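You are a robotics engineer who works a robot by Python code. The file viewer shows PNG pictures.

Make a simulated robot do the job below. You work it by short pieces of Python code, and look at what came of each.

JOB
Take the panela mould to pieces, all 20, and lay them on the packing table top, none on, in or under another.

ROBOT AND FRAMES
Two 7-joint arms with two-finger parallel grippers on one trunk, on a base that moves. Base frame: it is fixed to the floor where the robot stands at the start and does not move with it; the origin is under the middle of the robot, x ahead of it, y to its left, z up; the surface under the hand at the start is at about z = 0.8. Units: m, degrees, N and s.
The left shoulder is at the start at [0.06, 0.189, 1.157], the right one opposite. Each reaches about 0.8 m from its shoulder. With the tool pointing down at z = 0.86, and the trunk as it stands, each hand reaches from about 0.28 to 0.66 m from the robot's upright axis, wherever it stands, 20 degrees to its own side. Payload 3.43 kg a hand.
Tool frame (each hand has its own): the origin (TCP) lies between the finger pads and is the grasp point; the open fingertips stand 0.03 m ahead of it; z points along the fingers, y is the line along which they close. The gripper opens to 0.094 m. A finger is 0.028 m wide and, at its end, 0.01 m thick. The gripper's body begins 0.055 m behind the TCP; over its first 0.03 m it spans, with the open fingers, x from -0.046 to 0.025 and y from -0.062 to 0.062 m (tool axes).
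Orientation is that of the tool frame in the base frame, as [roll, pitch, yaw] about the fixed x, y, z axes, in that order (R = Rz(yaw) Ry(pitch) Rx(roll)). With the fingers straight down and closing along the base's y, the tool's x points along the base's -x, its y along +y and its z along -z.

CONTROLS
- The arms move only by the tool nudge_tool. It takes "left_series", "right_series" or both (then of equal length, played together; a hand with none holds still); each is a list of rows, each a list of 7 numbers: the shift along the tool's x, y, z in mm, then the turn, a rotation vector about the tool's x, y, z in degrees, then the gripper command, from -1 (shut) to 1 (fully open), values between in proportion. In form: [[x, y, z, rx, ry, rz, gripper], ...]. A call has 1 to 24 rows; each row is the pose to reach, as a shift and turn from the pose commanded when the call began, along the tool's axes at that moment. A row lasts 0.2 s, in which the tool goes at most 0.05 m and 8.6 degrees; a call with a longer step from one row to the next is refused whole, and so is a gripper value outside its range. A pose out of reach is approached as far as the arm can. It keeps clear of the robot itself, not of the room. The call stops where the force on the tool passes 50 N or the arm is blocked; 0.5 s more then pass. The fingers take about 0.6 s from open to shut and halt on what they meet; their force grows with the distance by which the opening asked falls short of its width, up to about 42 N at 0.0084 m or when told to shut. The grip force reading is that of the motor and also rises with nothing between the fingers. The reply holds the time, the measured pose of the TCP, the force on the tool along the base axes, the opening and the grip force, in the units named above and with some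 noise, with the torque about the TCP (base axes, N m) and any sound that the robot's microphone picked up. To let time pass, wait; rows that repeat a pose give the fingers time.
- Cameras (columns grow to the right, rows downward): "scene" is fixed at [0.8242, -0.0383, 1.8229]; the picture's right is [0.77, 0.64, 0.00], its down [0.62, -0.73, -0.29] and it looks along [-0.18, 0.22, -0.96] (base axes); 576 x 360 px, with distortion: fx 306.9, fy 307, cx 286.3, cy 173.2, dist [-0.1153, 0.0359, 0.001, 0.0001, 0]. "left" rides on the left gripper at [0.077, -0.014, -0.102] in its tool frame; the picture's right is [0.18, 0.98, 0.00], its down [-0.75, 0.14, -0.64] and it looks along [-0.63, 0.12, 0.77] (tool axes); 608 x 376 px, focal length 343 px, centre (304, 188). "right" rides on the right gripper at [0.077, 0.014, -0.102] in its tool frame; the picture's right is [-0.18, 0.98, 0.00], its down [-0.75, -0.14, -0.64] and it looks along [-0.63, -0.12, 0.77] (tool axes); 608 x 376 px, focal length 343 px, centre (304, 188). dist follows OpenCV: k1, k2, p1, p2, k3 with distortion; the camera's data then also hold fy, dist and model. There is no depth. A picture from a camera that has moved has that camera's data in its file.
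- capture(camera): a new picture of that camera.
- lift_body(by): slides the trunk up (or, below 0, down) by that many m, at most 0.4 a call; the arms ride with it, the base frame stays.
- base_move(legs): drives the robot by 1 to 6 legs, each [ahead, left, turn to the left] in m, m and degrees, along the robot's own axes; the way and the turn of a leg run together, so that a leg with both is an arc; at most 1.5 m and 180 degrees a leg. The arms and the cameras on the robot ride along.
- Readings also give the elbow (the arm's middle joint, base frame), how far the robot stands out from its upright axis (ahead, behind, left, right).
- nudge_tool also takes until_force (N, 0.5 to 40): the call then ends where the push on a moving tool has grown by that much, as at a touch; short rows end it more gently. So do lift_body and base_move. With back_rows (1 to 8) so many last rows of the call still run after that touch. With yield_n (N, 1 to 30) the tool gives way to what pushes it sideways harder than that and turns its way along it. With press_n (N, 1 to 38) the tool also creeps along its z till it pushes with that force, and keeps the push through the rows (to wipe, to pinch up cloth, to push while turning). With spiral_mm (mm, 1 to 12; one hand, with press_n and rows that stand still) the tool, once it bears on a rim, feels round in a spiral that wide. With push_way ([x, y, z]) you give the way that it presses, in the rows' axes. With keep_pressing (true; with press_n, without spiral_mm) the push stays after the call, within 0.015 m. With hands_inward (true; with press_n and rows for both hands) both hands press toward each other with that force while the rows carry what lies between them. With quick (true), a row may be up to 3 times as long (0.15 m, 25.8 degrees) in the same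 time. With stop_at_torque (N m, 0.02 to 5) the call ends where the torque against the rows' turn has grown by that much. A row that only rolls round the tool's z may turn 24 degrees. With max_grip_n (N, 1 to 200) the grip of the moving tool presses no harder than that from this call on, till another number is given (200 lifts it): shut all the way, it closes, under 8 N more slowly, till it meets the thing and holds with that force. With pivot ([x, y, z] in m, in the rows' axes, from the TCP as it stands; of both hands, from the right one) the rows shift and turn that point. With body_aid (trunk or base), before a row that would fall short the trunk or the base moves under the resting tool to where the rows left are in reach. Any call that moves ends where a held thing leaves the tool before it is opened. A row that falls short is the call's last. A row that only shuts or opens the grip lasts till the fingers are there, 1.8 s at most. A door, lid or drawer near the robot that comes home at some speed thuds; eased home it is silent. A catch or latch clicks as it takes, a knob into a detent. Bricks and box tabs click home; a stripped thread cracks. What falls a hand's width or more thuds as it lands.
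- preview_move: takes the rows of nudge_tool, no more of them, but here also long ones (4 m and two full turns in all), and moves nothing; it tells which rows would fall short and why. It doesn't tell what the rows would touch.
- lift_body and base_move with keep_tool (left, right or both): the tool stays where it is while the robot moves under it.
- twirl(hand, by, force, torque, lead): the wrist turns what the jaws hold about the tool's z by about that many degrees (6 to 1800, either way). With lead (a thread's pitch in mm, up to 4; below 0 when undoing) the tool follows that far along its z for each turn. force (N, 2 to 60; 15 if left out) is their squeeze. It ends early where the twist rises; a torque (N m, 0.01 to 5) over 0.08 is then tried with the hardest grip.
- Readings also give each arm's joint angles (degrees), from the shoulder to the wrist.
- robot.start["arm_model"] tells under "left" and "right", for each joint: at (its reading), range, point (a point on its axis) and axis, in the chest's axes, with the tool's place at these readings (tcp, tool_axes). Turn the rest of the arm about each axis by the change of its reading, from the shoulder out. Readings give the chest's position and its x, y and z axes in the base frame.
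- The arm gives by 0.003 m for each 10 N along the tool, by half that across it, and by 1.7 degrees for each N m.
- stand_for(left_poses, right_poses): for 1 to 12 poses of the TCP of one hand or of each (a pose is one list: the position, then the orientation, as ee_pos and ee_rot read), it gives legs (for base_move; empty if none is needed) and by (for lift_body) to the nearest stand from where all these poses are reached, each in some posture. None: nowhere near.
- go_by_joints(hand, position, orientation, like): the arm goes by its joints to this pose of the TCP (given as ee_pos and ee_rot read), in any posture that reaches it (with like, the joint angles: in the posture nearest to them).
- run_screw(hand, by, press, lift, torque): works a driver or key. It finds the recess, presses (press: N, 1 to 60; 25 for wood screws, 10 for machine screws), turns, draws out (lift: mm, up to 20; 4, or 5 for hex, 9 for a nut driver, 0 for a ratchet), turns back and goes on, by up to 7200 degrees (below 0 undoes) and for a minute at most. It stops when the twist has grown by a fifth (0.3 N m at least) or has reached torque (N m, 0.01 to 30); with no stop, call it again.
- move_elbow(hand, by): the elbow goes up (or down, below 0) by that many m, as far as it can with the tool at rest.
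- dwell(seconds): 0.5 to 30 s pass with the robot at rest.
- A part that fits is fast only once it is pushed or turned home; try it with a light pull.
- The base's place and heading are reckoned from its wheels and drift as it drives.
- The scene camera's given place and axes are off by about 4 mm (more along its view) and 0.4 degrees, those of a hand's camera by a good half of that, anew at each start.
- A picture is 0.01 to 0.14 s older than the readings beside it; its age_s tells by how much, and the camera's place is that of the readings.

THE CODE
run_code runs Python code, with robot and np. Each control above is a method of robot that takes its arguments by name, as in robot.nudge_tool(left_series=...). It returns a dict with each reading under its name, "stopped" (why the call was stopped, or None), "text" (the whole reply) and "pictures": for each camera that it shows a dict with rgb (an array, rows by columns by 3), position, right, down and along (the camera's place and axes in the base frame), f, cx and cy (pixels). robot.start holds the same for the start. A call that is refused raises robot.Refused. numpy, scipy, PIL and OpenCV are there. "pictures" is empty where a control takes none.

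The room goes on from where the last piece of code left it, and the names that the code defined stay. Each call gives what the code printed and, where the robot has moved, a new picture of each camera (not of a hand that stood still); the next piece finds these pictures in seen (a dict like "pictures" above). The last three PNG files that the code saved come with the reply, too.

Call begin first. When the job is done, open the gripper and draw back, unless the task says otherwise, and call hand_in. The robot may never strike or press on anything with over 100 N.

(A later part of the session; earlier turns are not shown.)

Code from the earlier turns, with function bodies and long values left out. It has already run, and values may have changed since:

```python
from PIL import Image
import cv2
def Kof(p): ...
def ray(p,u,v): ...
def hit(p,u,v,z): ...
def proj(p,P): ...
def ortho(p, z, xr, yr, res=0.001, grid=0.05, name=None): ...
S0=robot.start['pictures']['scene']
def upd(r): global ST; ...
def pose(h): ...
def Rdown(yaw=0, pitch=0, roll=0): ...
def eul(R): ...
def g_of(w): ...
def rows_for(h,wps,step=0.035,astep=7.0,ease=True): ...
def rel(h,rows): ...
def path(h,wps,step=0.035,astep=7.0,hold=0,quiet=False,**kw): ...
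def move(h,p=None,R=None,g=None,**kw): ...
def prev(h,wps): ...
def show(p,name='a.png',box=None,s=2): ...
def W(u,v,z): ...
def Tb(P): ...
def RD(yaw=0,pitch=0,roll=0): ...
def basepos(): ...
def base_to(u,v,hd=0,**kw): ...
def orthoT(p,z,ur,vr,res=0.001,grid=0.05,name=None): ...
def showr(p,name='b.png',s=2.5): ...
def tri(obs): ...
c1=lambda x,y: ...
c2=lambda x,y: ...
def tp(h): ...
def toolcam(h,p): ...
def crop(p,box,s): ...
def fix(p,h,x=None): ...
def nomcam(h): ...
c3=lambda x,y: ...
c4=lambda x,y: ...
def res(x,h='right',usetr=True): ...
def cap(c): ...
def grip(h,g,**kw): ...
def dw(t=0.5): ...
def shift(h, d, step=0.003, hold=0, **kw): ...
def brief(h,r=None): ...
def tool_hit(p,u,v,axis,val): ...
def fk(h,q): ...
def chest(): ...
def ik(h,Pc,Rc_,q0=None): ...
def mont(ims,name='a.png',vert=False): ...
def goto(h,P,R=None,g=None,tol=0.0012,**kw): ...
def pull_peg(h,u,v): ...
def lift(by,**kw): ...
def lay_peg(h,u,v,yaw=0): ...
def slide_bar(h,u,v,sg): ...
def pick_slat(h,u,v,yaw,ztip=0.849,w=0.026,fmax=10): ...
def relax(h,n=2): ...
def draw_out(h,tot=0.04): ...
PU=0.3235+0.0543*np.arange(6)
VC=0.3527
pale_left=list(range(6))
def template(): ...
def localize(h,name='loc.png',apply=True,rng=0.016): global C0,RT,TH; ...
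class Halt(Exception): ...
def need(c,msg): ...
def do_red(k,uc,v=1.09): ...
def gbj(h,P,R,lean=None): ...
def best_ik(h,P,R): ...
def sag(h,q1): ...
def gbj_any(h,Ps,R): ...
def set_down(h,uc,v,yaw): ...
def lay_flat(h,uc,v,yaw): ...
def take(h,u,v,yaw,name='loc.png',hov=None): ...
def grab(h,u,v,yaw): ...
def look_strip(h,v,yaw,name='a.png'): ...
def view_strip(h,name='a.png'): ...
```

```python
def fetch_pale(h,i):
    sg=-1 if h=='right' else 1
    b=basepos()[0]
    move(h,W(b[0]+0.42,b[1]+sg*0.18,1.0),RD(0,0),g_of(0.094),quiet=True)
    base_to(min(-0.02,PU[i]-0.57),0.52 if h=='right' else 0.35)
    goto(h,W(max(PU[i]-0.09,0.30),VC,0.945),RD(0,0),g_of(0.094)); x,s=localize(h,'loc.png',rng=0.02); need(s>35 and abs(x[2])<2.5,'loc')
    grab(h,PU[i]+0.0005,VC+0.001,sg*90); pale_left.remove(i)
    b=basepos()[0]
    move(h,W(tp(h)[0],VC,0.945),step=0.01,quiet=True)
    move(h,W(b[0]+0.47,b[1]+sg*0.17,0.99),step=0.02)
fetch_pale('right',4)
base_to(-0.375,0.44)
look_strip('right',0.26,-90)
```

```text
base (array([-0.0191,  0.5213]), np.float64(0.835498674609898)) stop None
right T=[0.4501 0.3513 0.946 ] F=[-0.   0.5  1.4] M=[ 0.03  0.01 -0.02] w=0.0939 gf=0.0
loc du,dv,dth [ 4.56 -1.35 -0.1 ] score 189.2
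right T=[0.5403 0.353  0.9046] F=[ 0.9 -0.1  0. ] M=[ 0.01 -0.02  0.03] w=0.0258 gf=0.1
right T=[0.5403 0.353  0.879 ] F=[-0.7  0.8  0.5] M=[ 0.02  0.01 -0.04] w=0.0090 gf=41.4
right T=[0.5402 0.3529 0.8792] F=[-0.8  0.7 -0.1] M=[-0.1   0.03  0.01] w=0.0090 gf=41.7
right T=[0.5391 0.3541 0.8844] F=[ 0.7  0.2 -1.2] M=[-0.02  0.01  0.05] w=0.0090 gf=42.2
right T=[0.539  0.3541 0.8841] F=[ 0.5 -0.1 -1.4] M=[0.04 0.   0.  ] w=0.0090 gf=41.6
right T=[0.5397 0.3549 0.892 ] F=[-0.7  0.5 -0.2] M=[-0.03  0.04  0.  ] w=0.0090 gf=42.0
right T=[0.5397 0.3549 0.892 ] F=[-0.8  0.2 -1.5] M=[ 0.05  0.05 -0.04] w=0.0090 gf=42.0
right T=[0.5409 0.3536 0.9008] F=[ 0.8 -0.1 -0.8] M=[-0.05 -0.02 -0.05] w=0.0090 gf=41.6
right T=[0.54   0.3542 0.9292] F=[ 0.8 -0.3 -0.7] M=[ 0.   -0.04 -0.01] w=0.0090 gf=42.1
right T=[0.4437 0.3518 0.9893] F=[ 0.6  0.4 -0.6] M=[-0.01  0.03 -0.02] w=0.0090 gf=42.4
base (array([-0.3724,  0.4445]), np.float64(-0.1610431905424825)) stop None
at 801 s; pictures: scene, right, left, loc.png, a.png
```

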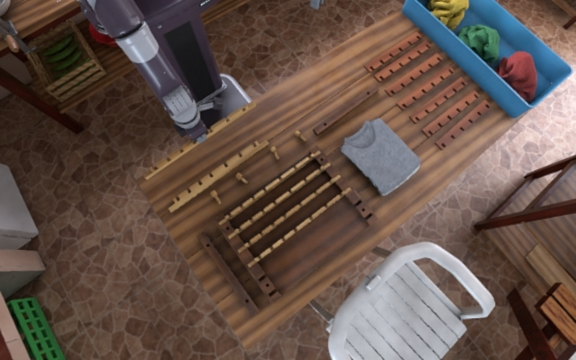

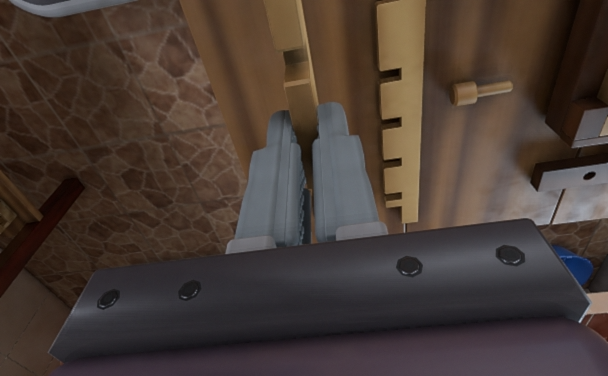

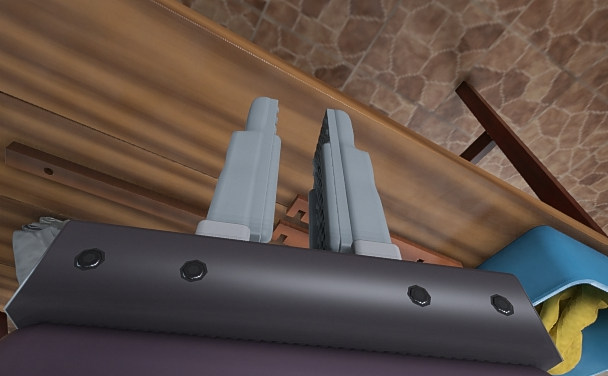

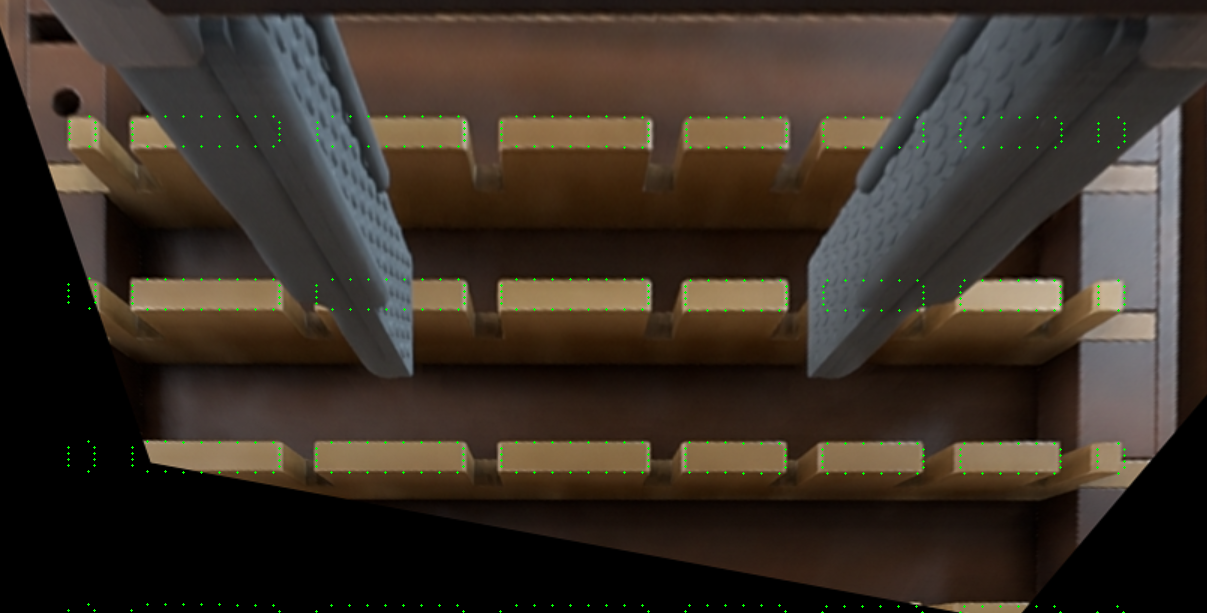

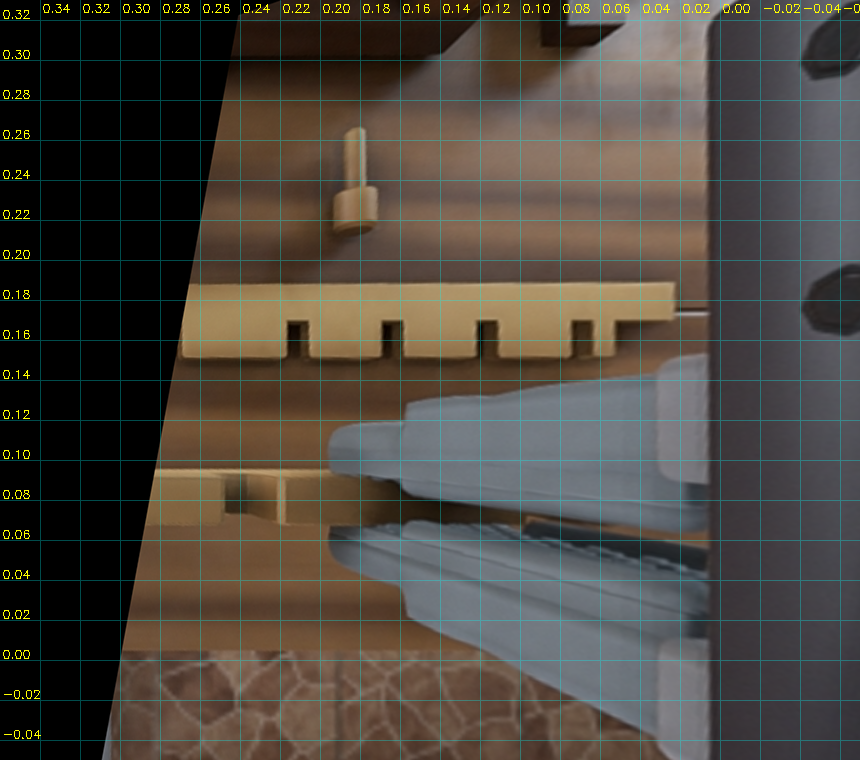

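```python
p=lay_flat('right',0.109,0.24,-90)
fetch_pale('right',3)
base_to(-0.41,0.44)
look_strip('right',0.26,-90)
```

```text
right T=[0.1483 0.2597 0.9659] F=[ 0.2 -0.3 -1.5] M=[0.05 0.   0.01] w=0.0090 gf=42.6
[ -1.  32.  48.  93.   1. -38.  90.] [-1.3, 32.5, 45.0, 95.9, 0.8, -38.1, 90.0]
right T=[0.095  0.2395 0.8796] F=[0.1 0.5 0.2] M=[ 0.03  0.01 -0.01] w=0.0090 gf=42.2
right T=[0.0942 0.2405 0.8393] F=[-0.3  0.2 -1.1] M=[ 0.05  0.02 -0.01] w=0.0090 gf=42.3 STOP:stopped in row 11 (right hand): the force on the tool changed by as much as was asked; the commanded pose now 
right T=[0.093  0.2393 0.8384] F=[ 0.4 -0.2  0.5] M=[ 0.01  0.01 -0.02] w=0.0192 gf=0.1
right T=[0.062  0.2398 0.8368] F=[0.5 0.8 0.6] M=[-0.    0.04  0.  ] w=0.0192 gf=0.0
right T=[0.0795 0.259  1.    ] F=[0.2 0.3 0.4] M=[-0.02  0.03  0.  ] w=0.0192 gf=0.0
[ -1.  40.   9. 106.  -0.  25.   1.] [-1.2, 34.6, 22.4, 98.1, -0.1, 24.8, 1.0]
base (array([-0.0832,  0.516 ]), np.float64(-0.3610431905424818)) stop None
right T=[0.3974 0.3523 0.9453] F=[-1.6 -0.5 -0.2] M=[-0.01 -0.01  0.04] w=0.0939 gf=0.1
loc du,dv,dth [ 3.44 -0.85 -0.11] score 181.0
right T=[0.4862 0.3532 0.9052] F=[-0.1  0.3  0.2] M=[-0.02  0.01 -0.01] w=0.0259 gf=0.1
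right T=[0.4863 0.3528 0.8791] F=[-2.9 -0.8  0.7] M=[ 0.02  0.06 -0.16] w=0.0088 gf=42.0
right T=[0.4864 0.3529 0.8791] F=[-1.9 -0.4  0.4] M=[0.18 0.09 0.25] w=0.0088 gf=42.3
right T=[0.4862 0.3532 0.8835] F=[-0.5 -0.2 -1.2] M=[ 0.04 -0.06  0.15] w=0.0088 gf=41.5
right T=[0.4866 0.353  0.8833] F=[ 0.4  0.3 -0.9] M=[-0.01  0.01  0.  ] w=0.0088 gf=42.5
right T=[0.4865 0.3511 0.8916] F=[-0.5 -0.1 -1.5] M=[0.07 0.03 0.  ] w=0.0088 gf=41.9
right T=[0.4865 0.3511 0.8915] F=[-0.6  0.8 -1.5] M=[ 0.11 -0.    0.04] w=0.0088 gf=41.8
right T=[0.4859 0.3537 0.9005] F=[-0.  -0.2 -0.6] M=[-0.02 -0.05  0.01] w=0.0088 gf=41.8
right T=[0.4866 0.3536 0.9303] F=[-0.6  0.  -0.8] M=[-0.01 -0.01  0.03] w=0.0088 gf=42.3
right T=[0.3832 0.347  0.9915] F=[ 0.1 -0.3 -0.9] M=[-0.01  0.02  0.01] w=0.0088 gf=42.3
base (array([-0.4105,  0.443 ]), np.float64(-0.1475875145265242)) stop None
at 856 s; pictures: scene, right, left, loc.png, a.png
```

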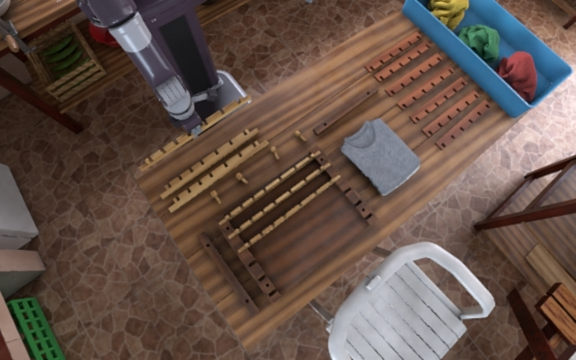

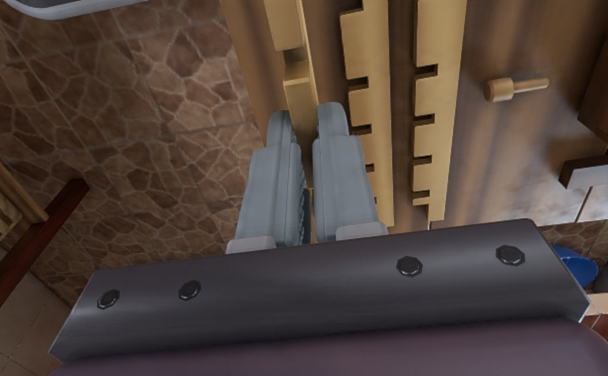

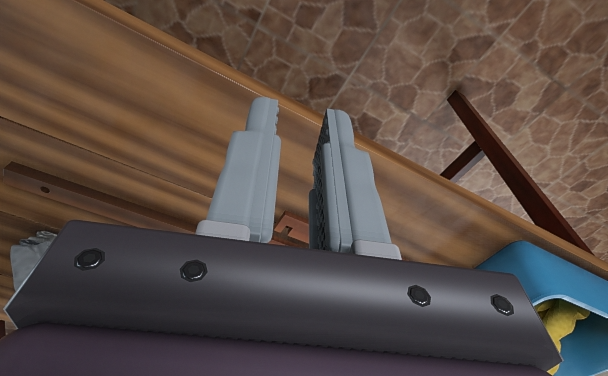

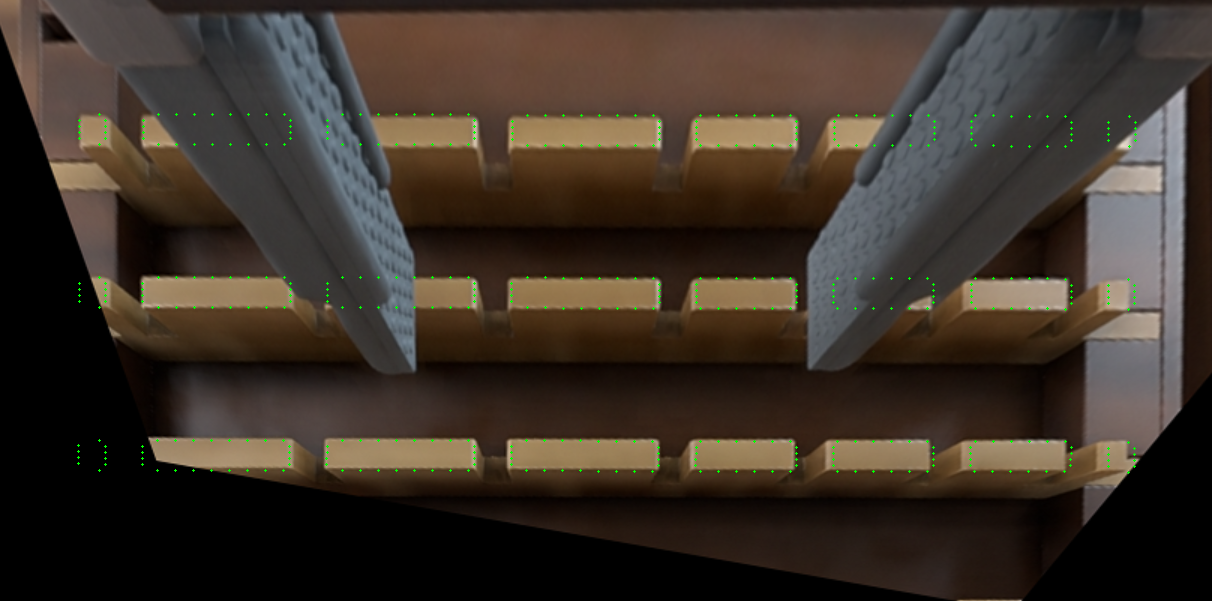

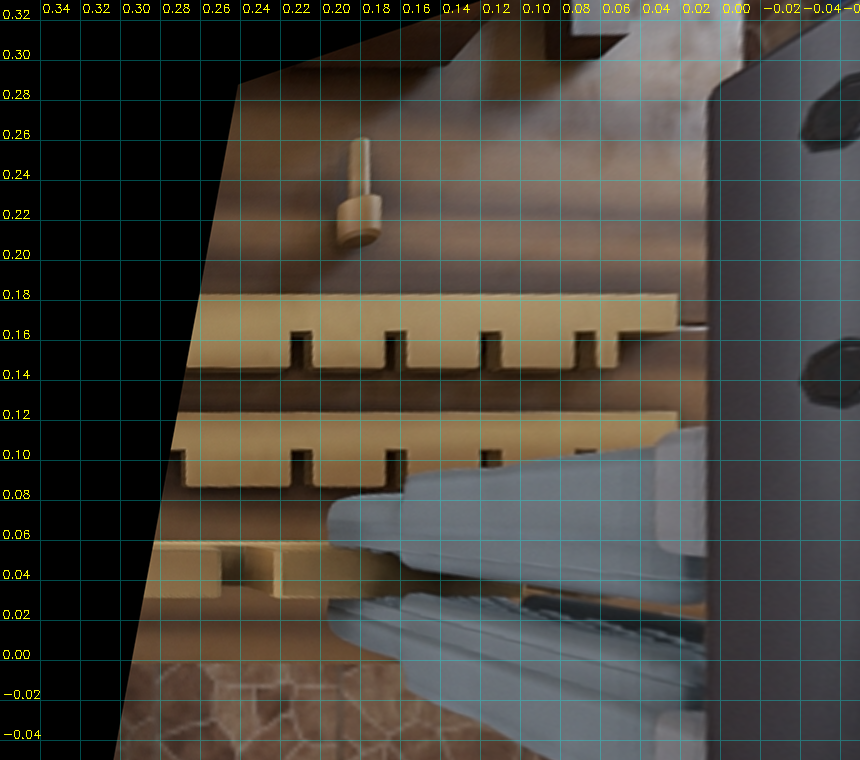

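```python
p=lay_flat('right',0.044,0.24,-90)
b=basepos()[0]
move('right',W(b[0]+0.32,b[1]-0.38,1.05),RD(-20,0),quiet=True)
base_to(-0.25,0.36)
fetch_pale('left',2)
base_to(-0.32,0.49)
look_strip('left',0.67,90)
```

```text
right T=[0.1078 0.2595 0.9663] F=[-0.3  0.6 -1.9] M=[-0.03  0.03 -0.05] w=0.0088 gf=42.7
[ -2.  31.  49.  93.   2. -38.  90.] [-1.8, 32.5, 45.5, 95.6, 1.8, -38.6, 89.8]
right T=[0.0295 0.2395 0.882 ] F=[ 0.7 -0.  -0.6] M=[-0.02  0.01 -0.01] w=0.0088 gf=41.6
right T=[0.0291 0.24   0.838 ] F=[ 0.6 -1.  -0.2] M=[ 0.08  0.04 -0.02] w=0.0088 gf=42.1 STOP:stopped in row 9 (right hand): the force on the tool changed by as much as was asked; the commanded pose now l
right T=[0.0286 0.2401 0.8375] F=[ 0.9 -0.4 -0.9] M=[-0.    0.01  0.03] w=0.0190 gf=0.2
right T=[-0.0018  0.2396  0.8386] F=[0.1 0.2 0. ] M=[0.03 0.01 0.  ] w=0.0190 gf=0.1
right T=[0.0395 0.2594 0.9997] F=[-0.7  0.1  0.9] M=[ 0.01  0.02 -0.03] w=0.0190 gf=0.0
[ -2.  40.   9. 106.  -0.  24.   1.] [-1.5, 35.0, 20.6, 99.2, -0.2, 25.2, 1.2]
base (array([-0.2504,  0.3577]), np.float64(0.0524124854734751)) stop None
base (array([-0.1365,  0.3484]), np.float64(0.15241248547347475)) stop None
left T=[0.3421 0.3534 0.9448] F=[ 0.2 -0.  -0.6] M=[-0.03  0.01  0.  ] w=0.0941 gf=0.0
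loc du,dv,dth [-0.22 -2.66 -0.49] score 179.7
left T=[0.4319 0.3532 0.9035] F=[-0.  -1.   0.3] M=[-0.01  0.02 -0.03] w=0.0260 gf=0.1
left T=[0.4307 0.3542 0.8796] F=[-4.  -0.8  1.1] M=[0.01 0.1  0.09] w=0.0089 gf=42.1
left T=[0.4307 0.3541 0.8795] F=[-2.7 -2.1 -0.4] M=[-0.06  0.09  0.  ] w=0.0089 gf=41.6
left T=[0.4311 0.3549 0.8856] F=[-4.3 -0.7  0. ] M=[-0.02  0.19 -0.01] w=0.0089 gf=41.9
left T=[0.4309 0.3548 0.8855] F=[-1.6  0.8 -0.2] M=[0.06 0.01 0.03] w=0.0089 gf=42.3
left T=[0.431  0.3548 0.8951] F=[ 0.1  0.1 -1. ] M=[-0.01 -0.    0.02] w=0.0089 gf=42.3
left T=[0.4309 0.3548 0.8946] F=[ 0.1 -1.1 -0.9] M=[ 0.01 -0.01 -0.01] w=0.0089 gf=41.9
left T=[0.4306 0.356  0.901 ] F=[-0.8  0.7 -1. ] M=[ 0.03 -0.   -0.02] w=0.0089 gf=41.6
left T=[0.4305 0.3564 0.9298] F=[ 0.  -0.5 -0.8] M=[-0.02  0.04 -0.01] w=0.0089 gf=41.8
left T=[0.334  0.5166 0.9897] F=[ 0.8 -0.3 -0.6] M=[-0.01  0.01 -0.02] w=0.0089 gf=42.3
base (array([-0.3176,  0.4898]), np.float64(0.5430060608982235)) stop None
at 915 s; pictures: scene, right, left, loc.png, a.png
```

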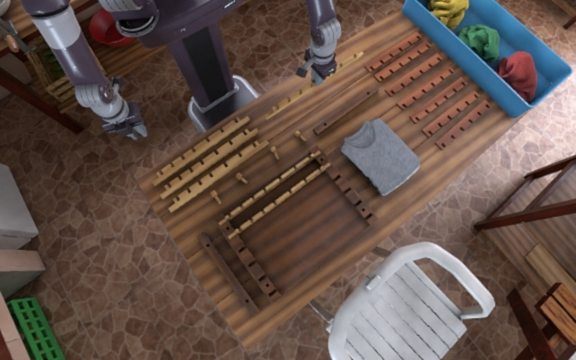

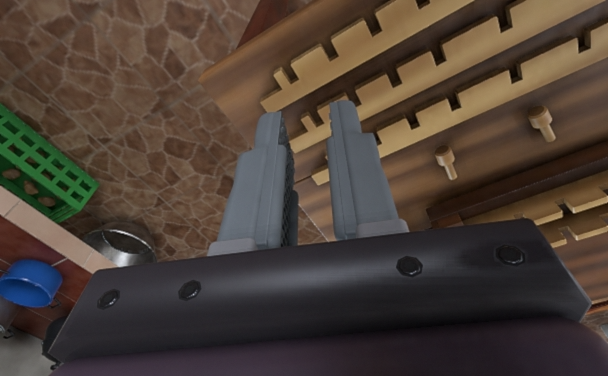

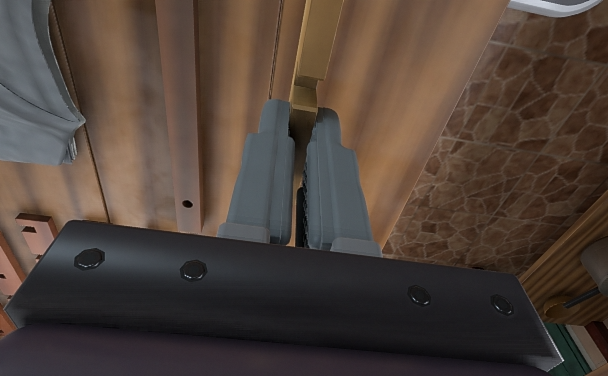

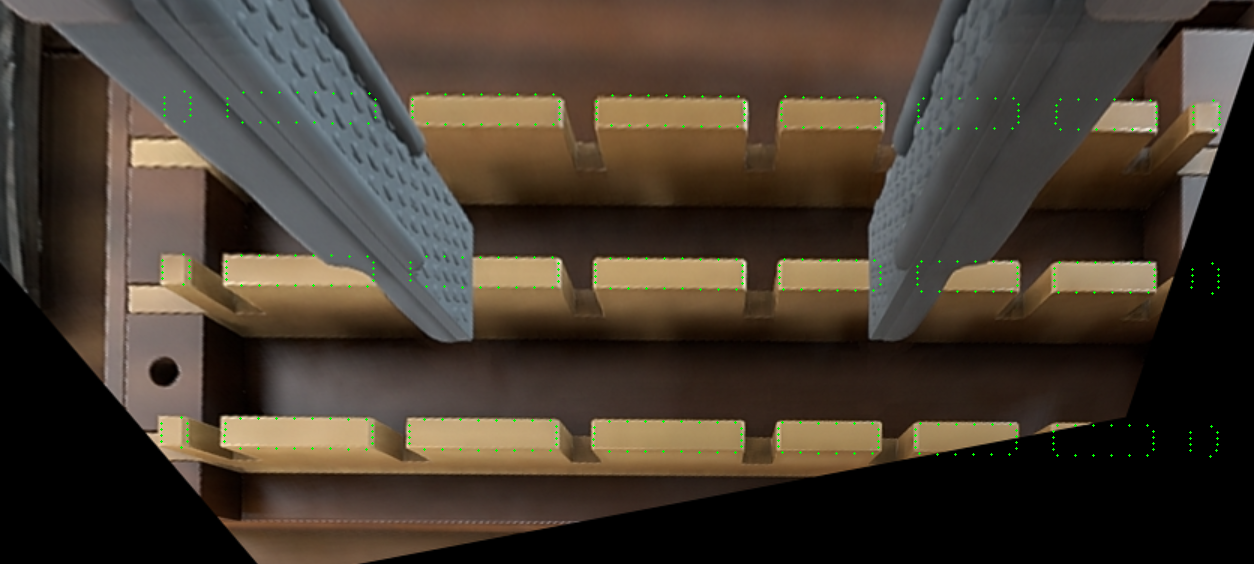

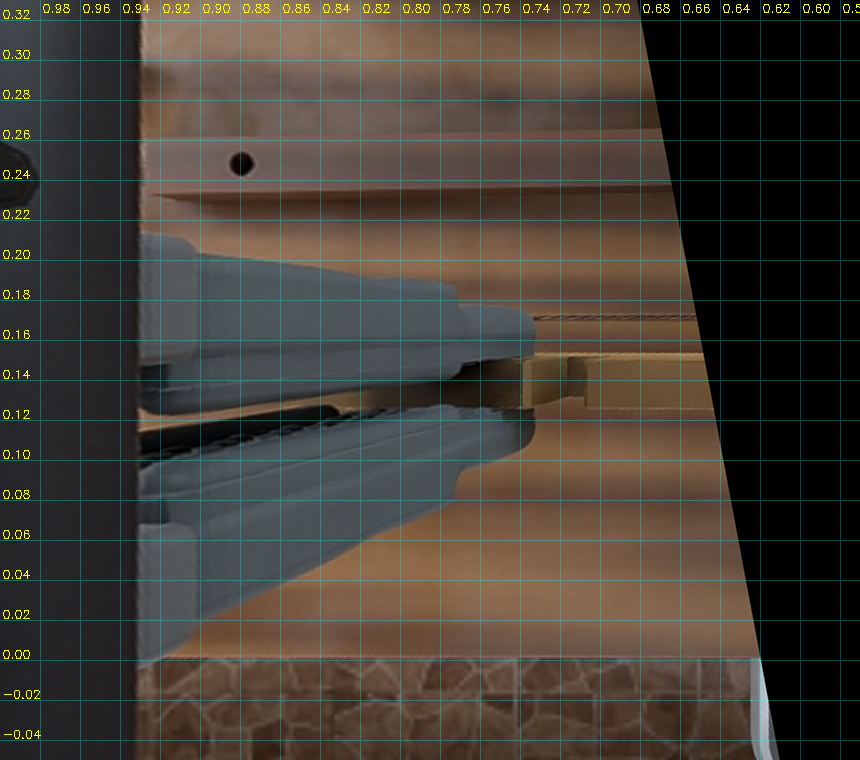

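```python
p=lay_flat('left',0.165,0.69,90)
def fetch_pale_l(i):
    h='left'; b=basepos()[0]
    move(h,W(b[0]+0.42,b[1]+0.18,1.0),RD(0,0),g_of(0.094),quiet=True)
    base_to(PU[i]-0.55,0.35)
    goto(h,W(max(PU[i]-0.06,0.30),VC,0.945),RD(0,0),g_of(0.094)); x,s=localize(h,'loc.png',rng=0.02); need(s>35 and abs(x[2])<2.5,'loc')
    grab(h,PU[i]-0.0007,VC+0.001,90); pale_left.remove(i)
    b=basepos()[0]
    move(h,W(tp(h)[0],VC,0.945),step=0.01,quiet=True)
    move(h,W(b[0]+0.47,b[1]+0.17,0.99),step=0.02)
fetch_pale_l(1)
base_to(-0.375,0.49)
look_strip('left',0.67,90)
```

```text
left T=[0.2031 0.6702 0.9658] F=[ 0.1  0.5 -0.5] M=[ 0.01  0.   -0.04] w=0.0089 gf=41.3
[ -2.  32.  47.  93.   2. -38.  90.] [-2.2, 32.2, 47.1, 93.3, 2.1, -37.5, 89.5]
left T=[0.1499 0.6903 0.8812] F=[-0.5 -0.2 -0.9] M=[-0.03  0.    0.01] w=0.0089 gf=42.3
left T=[0.1511 0.689  0.8389] F=[ 0.7  0.5 -1.7] M=[ 0.07  0.04 -0.01] w=0.0089 gf=41.9 STOP:stopped in row 10 (left hand): the force on the tool changed by as much as was asked; the commanded pose now l
left T=[0.1512 0.6891 0.8393] F=[-0.4 -0.4  0. ] M=[-0.01  0.01  0.03] w=0.0191 gf=0.2
left T=[0.1191 0.6907 0.8387] F=[0.3 0.7 0. ] M=[-0.02  0.   -0.04] w=0.0191 gf=0.0
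left T=[0.1334 0.6709 1.0003] F=[0.3 0.3 0. ] M=[-0.02 -0.01  0.01] w=0.0191 gf=0.0
[ -2.  41.   9. 105.   0.  24.   1.] [-1.9, 36.7, 20.7, 98.0, 0.1, 24.7, 1.3]
base (array([-0.1705,  0.3506]), np.float64(0.7430060608982245)) stop None
left T=[0.3176 0.3519 0.9432] F=[ 0.1  0.3 -0.1] M=[-0.03  0.03  0.04] w=0.0943 gf=0.0
loc du,dv,dth [ 1.1  -0.13 -0.06] score 145.6
left T=[0.3767 0.352  0.9051] F=[-0.3 -0.2  0.4] M=[ 0.01  0.   -0.01] w=0.0258 gf=0.0
left T=[0.3774 0.3549 0.8784] F=[-2.1  0.7  0.6] M=[0.03 0.07 0.13] w=0.0092 gf=41.7
left T=[0.3775 0.3548 0.8784] F=[-2.4  0.2 -0.8] M=[ 0.04  0.05 -0.19] w=0.0092 gf=42.1
left T=[0.3771 0.3546 0.8836] F=[-0.5  0.3  0.4] M=[ 0.01  0.01 -0.03] w=0.0092 gf=41.7
left T=[0.3771 0.3546 0.8836] F=[-0.2 -0.1 -0.8] M=[-0.01  0.05 -0.05] w=0.0092 gf=41.8
left T=[0.3773 0.354  0.8917] F=[ 0.   0.7 -1.6] M=[ 0.13  0.03 -0.11] w=0.0092 gf=42.1
left T=[0.3774 0.3551 0.8942] F=[ 0.2 -0.7 -0.4] M=[ 0.01 -0.01  0.02] w=0.0092 gf=42.1
left T=[0.3756 0.3551 0.9001] F=[-0.5 -0.5 -1.3] M=[-0.02  0.03  0.03] w=0.0092 gf=42.5
left T=[0.3779 0.3565 0.9291] F=[-1.2  1.  -0.7] M=[-0.04 -0.01  0.  ] w=0.0092 gf=41.8
left T=[0.2996 0.52   0.9896] F=[ 0.  -0.1 -0.4] M=[ 0.01 -0.02  0.  ] w=0.0092 gf=42.0
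base (array([-0.3727,  0.4884]), np.float64(-0.20144897724067512)) stop None
at 971 s; pictures: scene, right, left, loc.png, a.png
```

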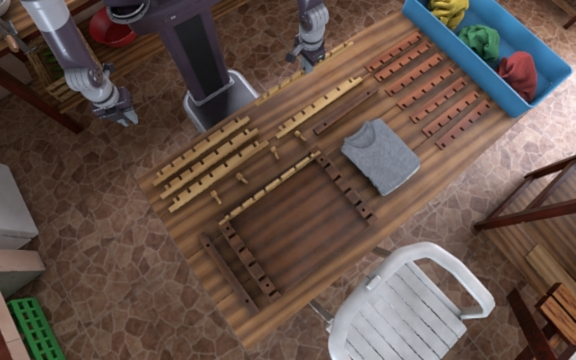

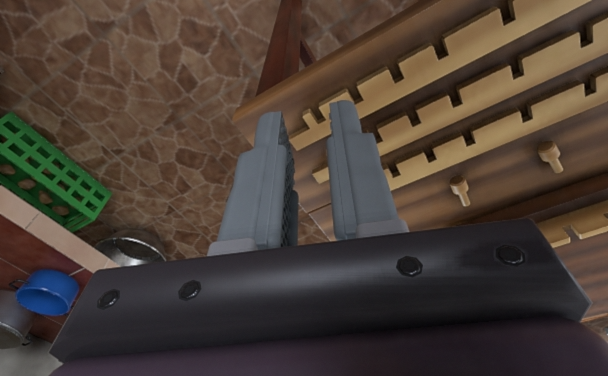

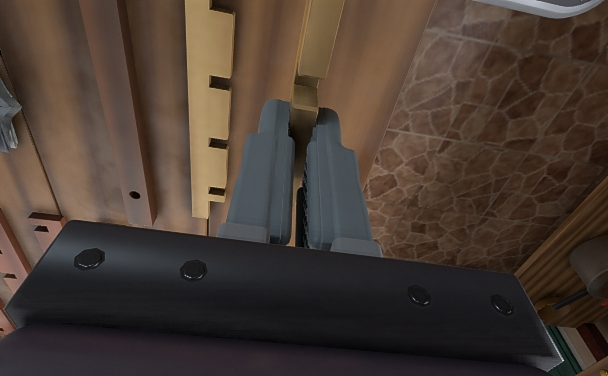

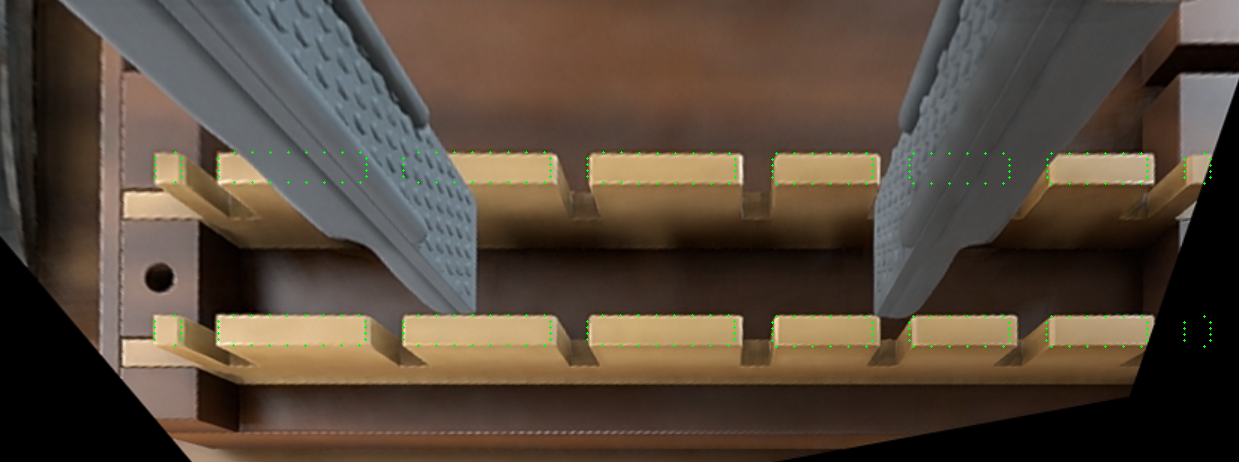

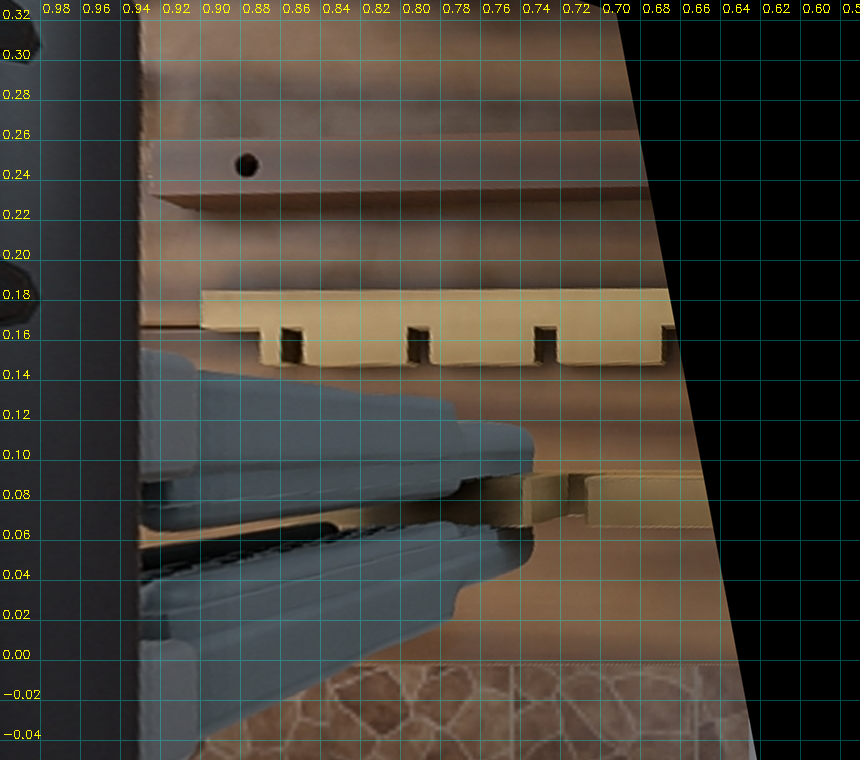

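```python
p=lay_flat('left',0.104,0.69,90)
fetch_pale_l(0)
base_to(-0.41,0.49)
look_strip('left',0.67,90)
```

```text
left T=[0.1477 0.6701 0.9646] F=[ 0.3  0.1 -0.8] M=[0.06 0.02 0.03] w=0.0092 gf=42.3
[ -1.  38.  40.  98.   1. -41.  90.] [-1.3, 37.1, 41.2, 97.2, 1.1, -40.4, 90.1]
left T=[0.0879 0.6899 0.8782] F=[-0.  -0.2 -0.4] M=[0.02 0.03 0.01] w=0.0092 gf=42.0
left T=[0.0902 0.6896 0.8377] F=[ 0.3 -0.1 -1.1] M=[ 0.01  0.01 -0.03] w=0.0092 gf=42.4 STOP:stopped in row 11 (left hand): the force on the tool changed by as much as was asked; the commanded pose now l
left T=[0.0902 0.6899 0.838 ] F=[-0.6  0.3  0.5] M=[ 0.03 -0.    0.  ] w=0.0192 gf=0.6
left T=[0.0567 0.6904 0.8394] F=[-0.1  0.5 -0.2] M=[ 0.02 -0.    0.01] w=0.0192 gf=0.3
left T=[0.0787 0.6701 1.0006] F=[-0.1  0.2  0.3] M=[0. 0. 0.] w=0.0192 gf=0.0
[ -1.  42.  10. 105.   0.  23.   1.] [-1.2, 36.8, 22.2, 97.4, -0.3, 23.8, 1.3]
base (array([-0.225 ,  0.3519]), np.float64(0.3985510227593245)) stop None
left T=[0.3006 0.3521 0.9444] F=[-0.2 -0.4 -0.1] M=[ 0.   -0.01  0.01] w=0.0942 gf=0.1
loc du,dv,dth [-1.94 -2.69  0.14] score 80.0
left T=[0.3216 0.3544 0.9044] F=[-0.9  0.1  0.7] M=[-0.04  0.02 -0.02] w=0.0259 gf=0.1
left T=[0.3235 0.3532 0.879 ] F=[ 0.8  0.8 -0.4] M=[-0.06  0.03 -0.09] w=0.0091 gf=42.0
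left T=[0.3226 0.3538 0.879 ] F=[ 0.2 -0.6  0.1] M=[-0.02 -0.05  0.1 ] w=0.0091 gf=42.0
left T=[0.3243 0.3539 0.8856] F=[-0.2 -3.4 -1.5] M=[-0.25 -0.02  0.12] w=0.0091 gf=42.1
left T=[0.3241 0.3512 0.8866] F=[-1.9  0.5 -0.4] M=[-0.03  0.1   0.05] w=0.0091 gf=42.2
left T=[0.3234 0.3526 0.8941] F=[ 0.2  1.4 -0.3] M=[0.   0.02 0.  ] w=0.0091 gf=42.1
left T=[0.3234 0.3526 0.894 ] F=[ 1.3 -0.3 -0.4] M=[0.01 0.03 0.01] w=0.0091 gf=42.6
left T=[0.3231 0.3529 0.9006] F=[-0.   0.5 -0.3] M=[-0.03 -0.01 -0.02] w=0.0091 gf=42.2
left T=[0.3221 0.3519 0.932 ] F=[-0.3 -0.3 -0.8] M=[-0.01 -0.02 -0.03] w=0.0091 gf=42.1
left T=[0.2477 0.5263 0.991 ] F=[ 0.2  0.3 -0.3] M=[-0.01 -0.    0.  ] w=0.0091 gf=41.6
base (array([-0.4128,  0.4905]), np.float64(-0.04186902167652207)) stop None
at 1026 s; pictures: scene, right, left, loc.png, a.png
```

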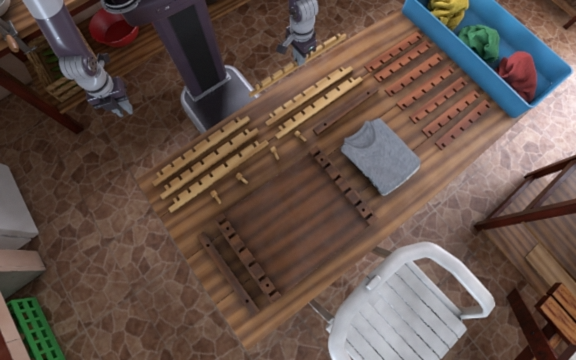

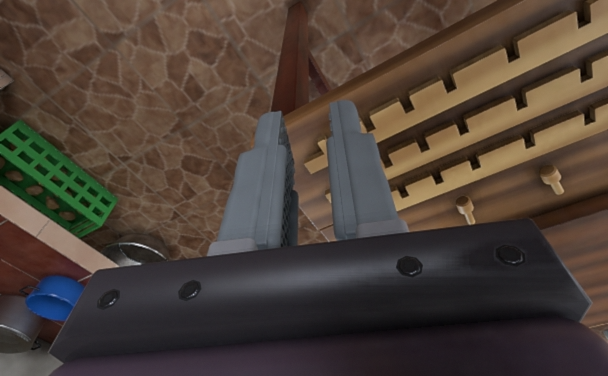

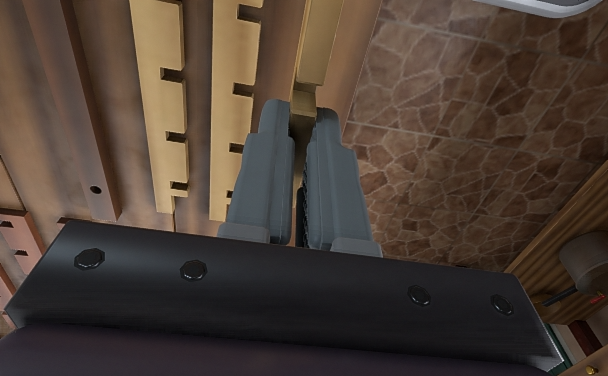

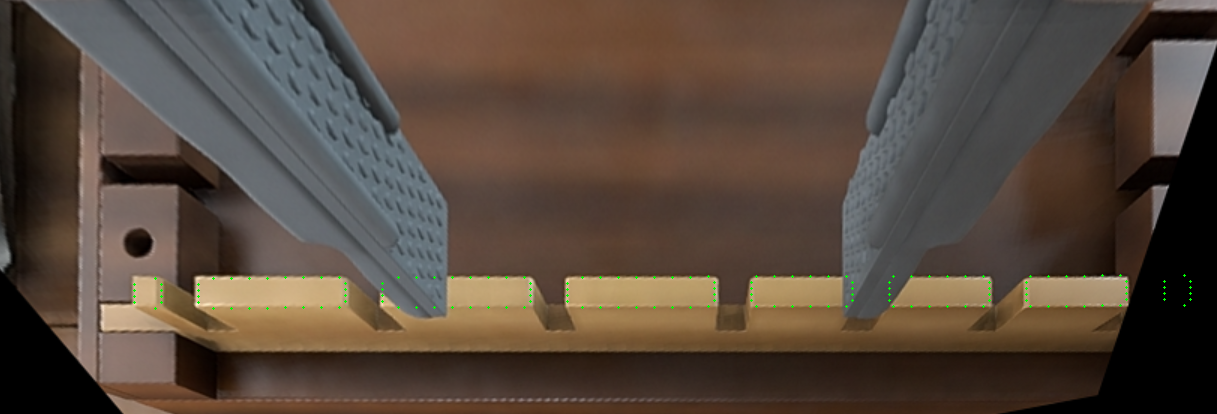

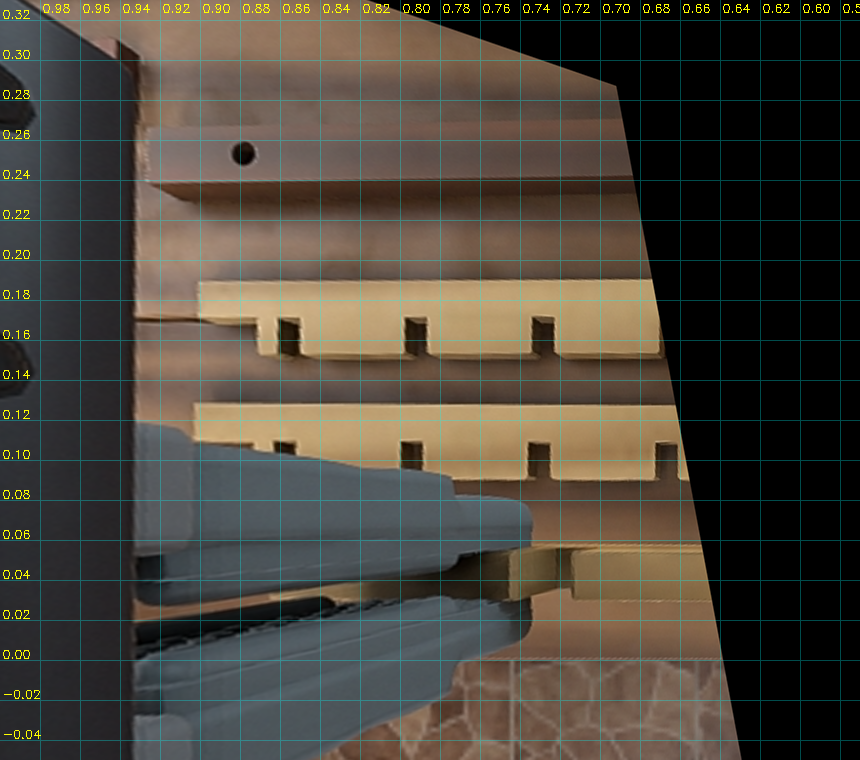

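```python
p=lay_flat('left',0.046,0.69,90)
move('left',W(0.03,0.70,1.06),RD(0,0),g_of(0.094),quiet=True,hold=1); A=cap('left')
move('right',W(0.03,0.24,1.06),RD(0,0),g_of(0.094),quiet=True,hold=1); B=cap('right')
mont([np.array(Image.fromarray(q['rgb'][:260]).resize((1216,520),Image.BICUBIC)) for q in (A,B)],'a.png',vert=True)
s=cap('scene'); show(s,'b.png',(120,0,576,360),3)
```

```text
left T=[0.1072 0.6695 0.9656] F=[-0.2 -0.4 -1. ] M=[-0.01  0.03 -0.03] w=0.0091 gf=42.1
[ -2.  39.  41.  97.   2. -42.  90.] [-2.2, 36.8, 44.0, 95.0, 2.7, -40.7, 89.9]
left T=[0.0301 0.6881 0.8794] F=[-0.7  0.7 -1.5] M=[0.01 0.01 0.01] w=0.0091 gf=41.8
left T=[0.0315 0.6901 0.8397] F=[-0.3 -0.3 -0.8] M=[0.01 0.01 0.01] w=0.0091 gf=42.1 STOP:stopped in row 9 (left hand): the force on the tool changed by as much as was asked; the commanded pose now li
left T=[0.0312 0.6904 0.8397] F=[ 0.3  0.2 -0.4] M=[-0.02  0.   -0.01] w=0.0190 gf=0.2
left T=[-0.0015  0.6891  0.8389] F=[ 0.3 -0.  -0.8] M=[-0.03 -0.06  0.02] w=0.0190 gf=0.0
left T=[0.0371 0.6692 1.0003] F=[-0.1  1.   0.1] M=[0.02 0.04 0.01] w=0.0190 gf=0.1
[ -2.  43.  11. 105.   0.  21.   2.] [-1.8, 36.0, 23.5, 97.2, 0.1, 23.3, 1.6]
at 1051 s; pictures: scene, right, left, a.png, b.png
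```

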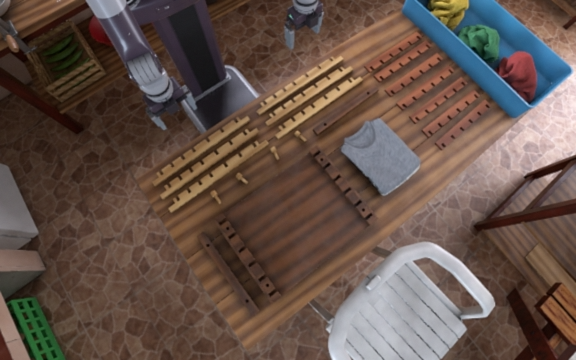

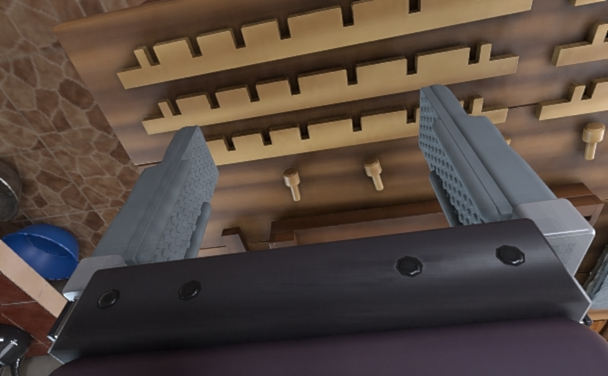

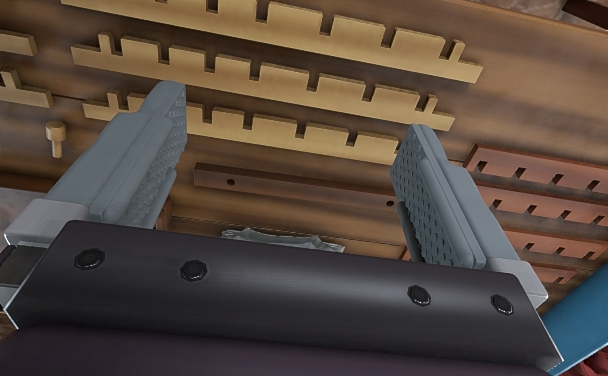

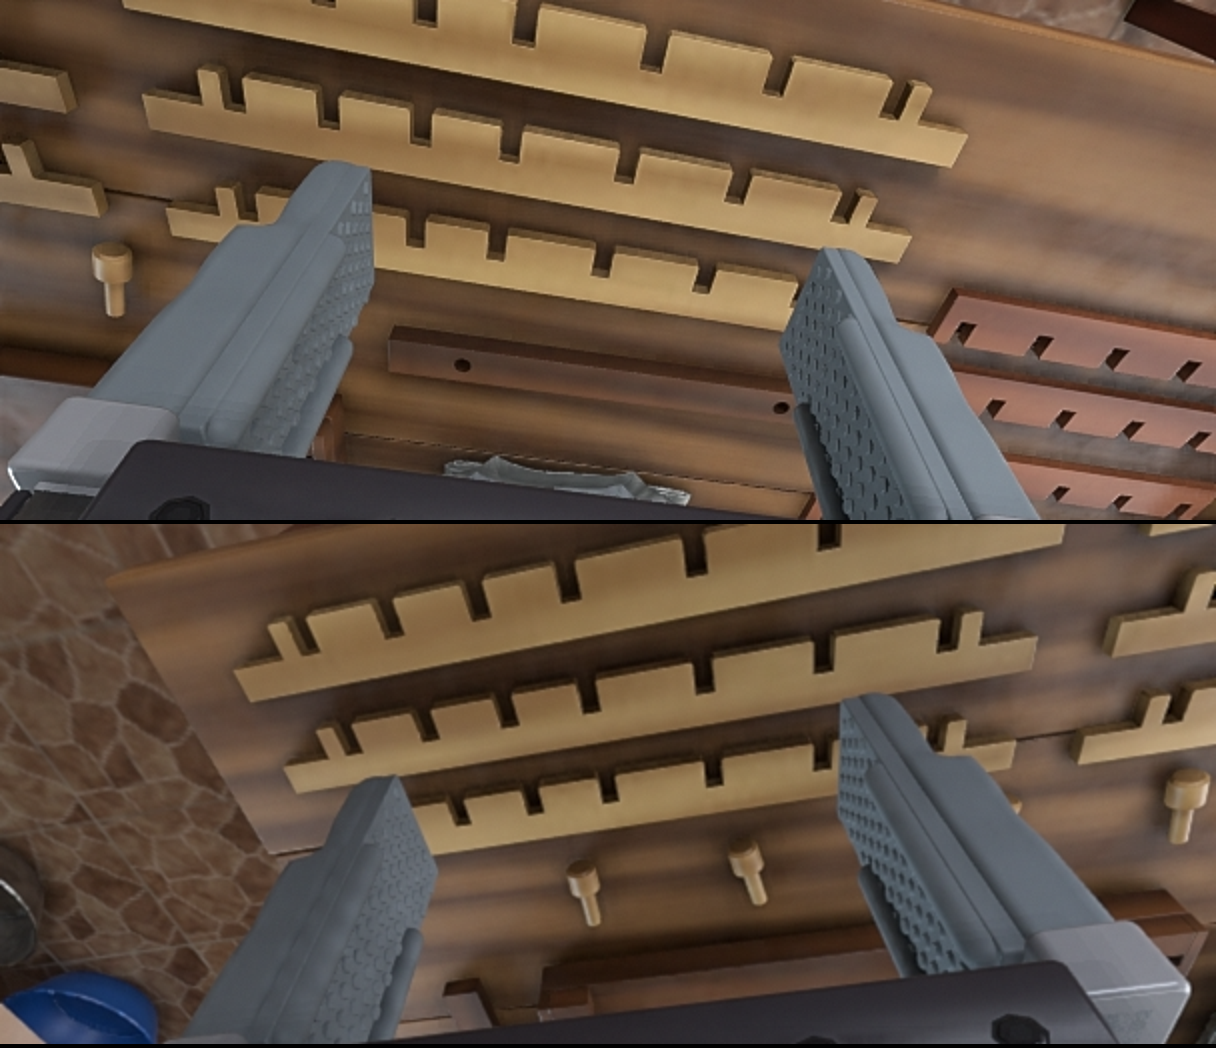

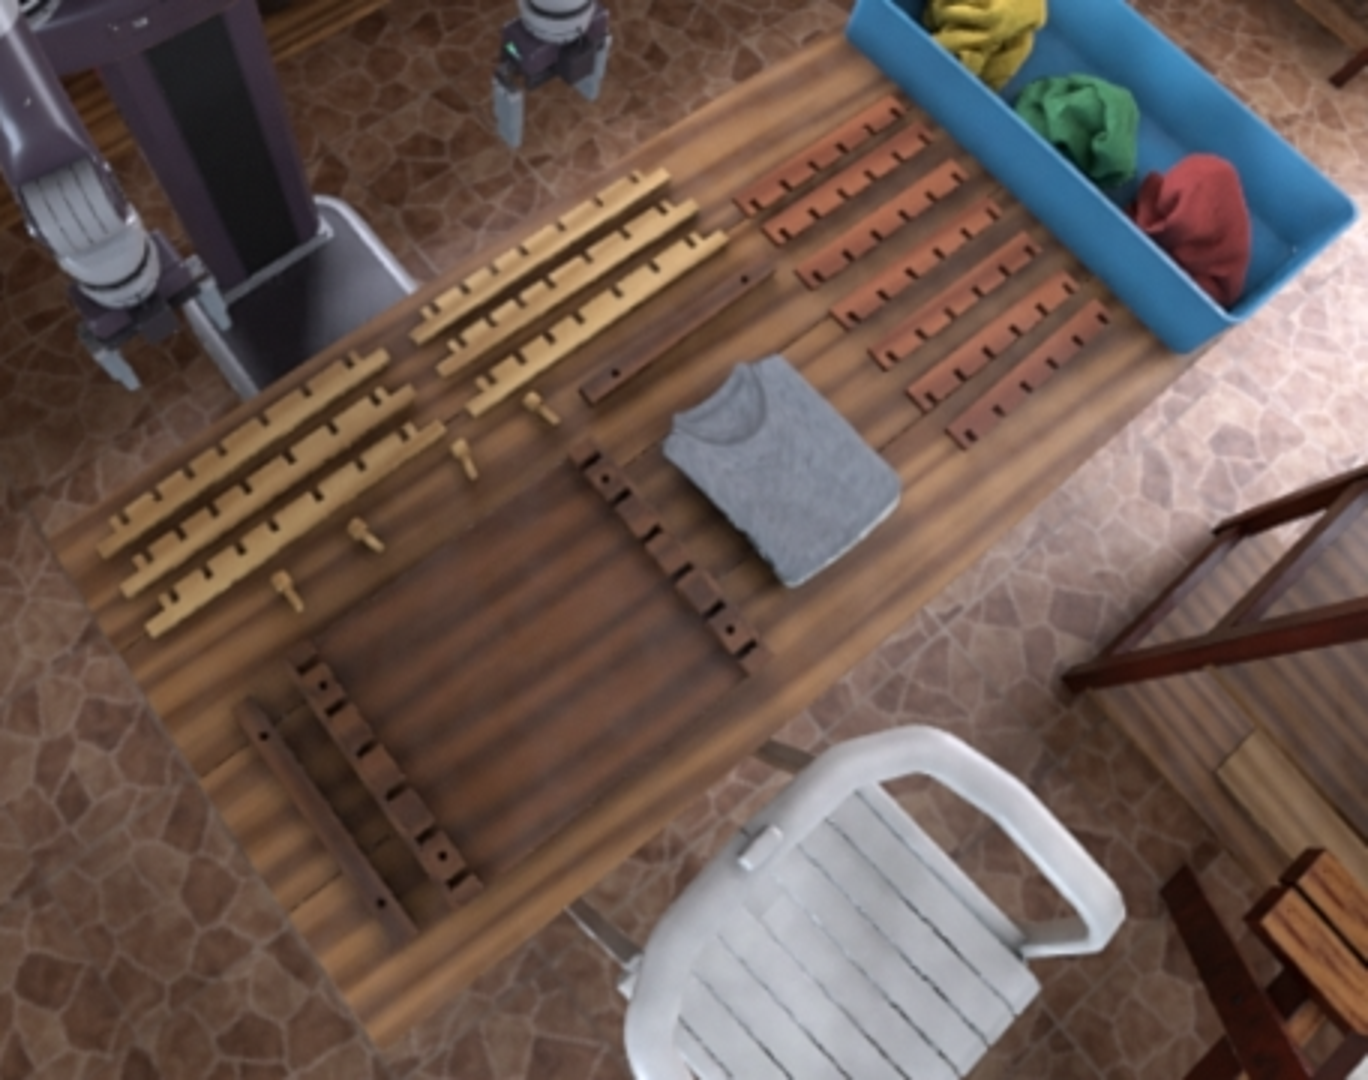

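```python
s1=cap('scene'); dw(10); s2=cap('scene')
def dif(a,b):
    a=cv2.GaussianBlur(a['rgb'].astype(np.float32),(0,0),0.8); b=cv2.GaussianBlur(b['rgb'].astype(np.float32),(0,0),0.8)
    b*=np.median(a,axis=(0,1))/np.median(b,axis=(0,1)); return np.abs(a-b).max(2)
d=dif(s1,s2); print('change in 10 s',d.max(),(d>15).sum())
d0=dif(S0,s2); Image.fromarray(np.clip(d0*3,0,255).astype(np.uint8)).resize((1152,720)).save('a.png')
brief('left'); brief('right')
```

```text
change in 10 s 26.682823 14
left T=[0.0298 0.7032 1.0589] F=[-0.3 -0.1  0. ] M=[-0.    0.01  0.  ] w=0.0940 gf=0.0
right T=[0.0297 0.2398 1.0595] F=[-0.3  0.1  0.6] M=[-0.01 -0.    0.03] w=0.0940 gf=0.0
at 1061 s; pictures: scene, a.png
```

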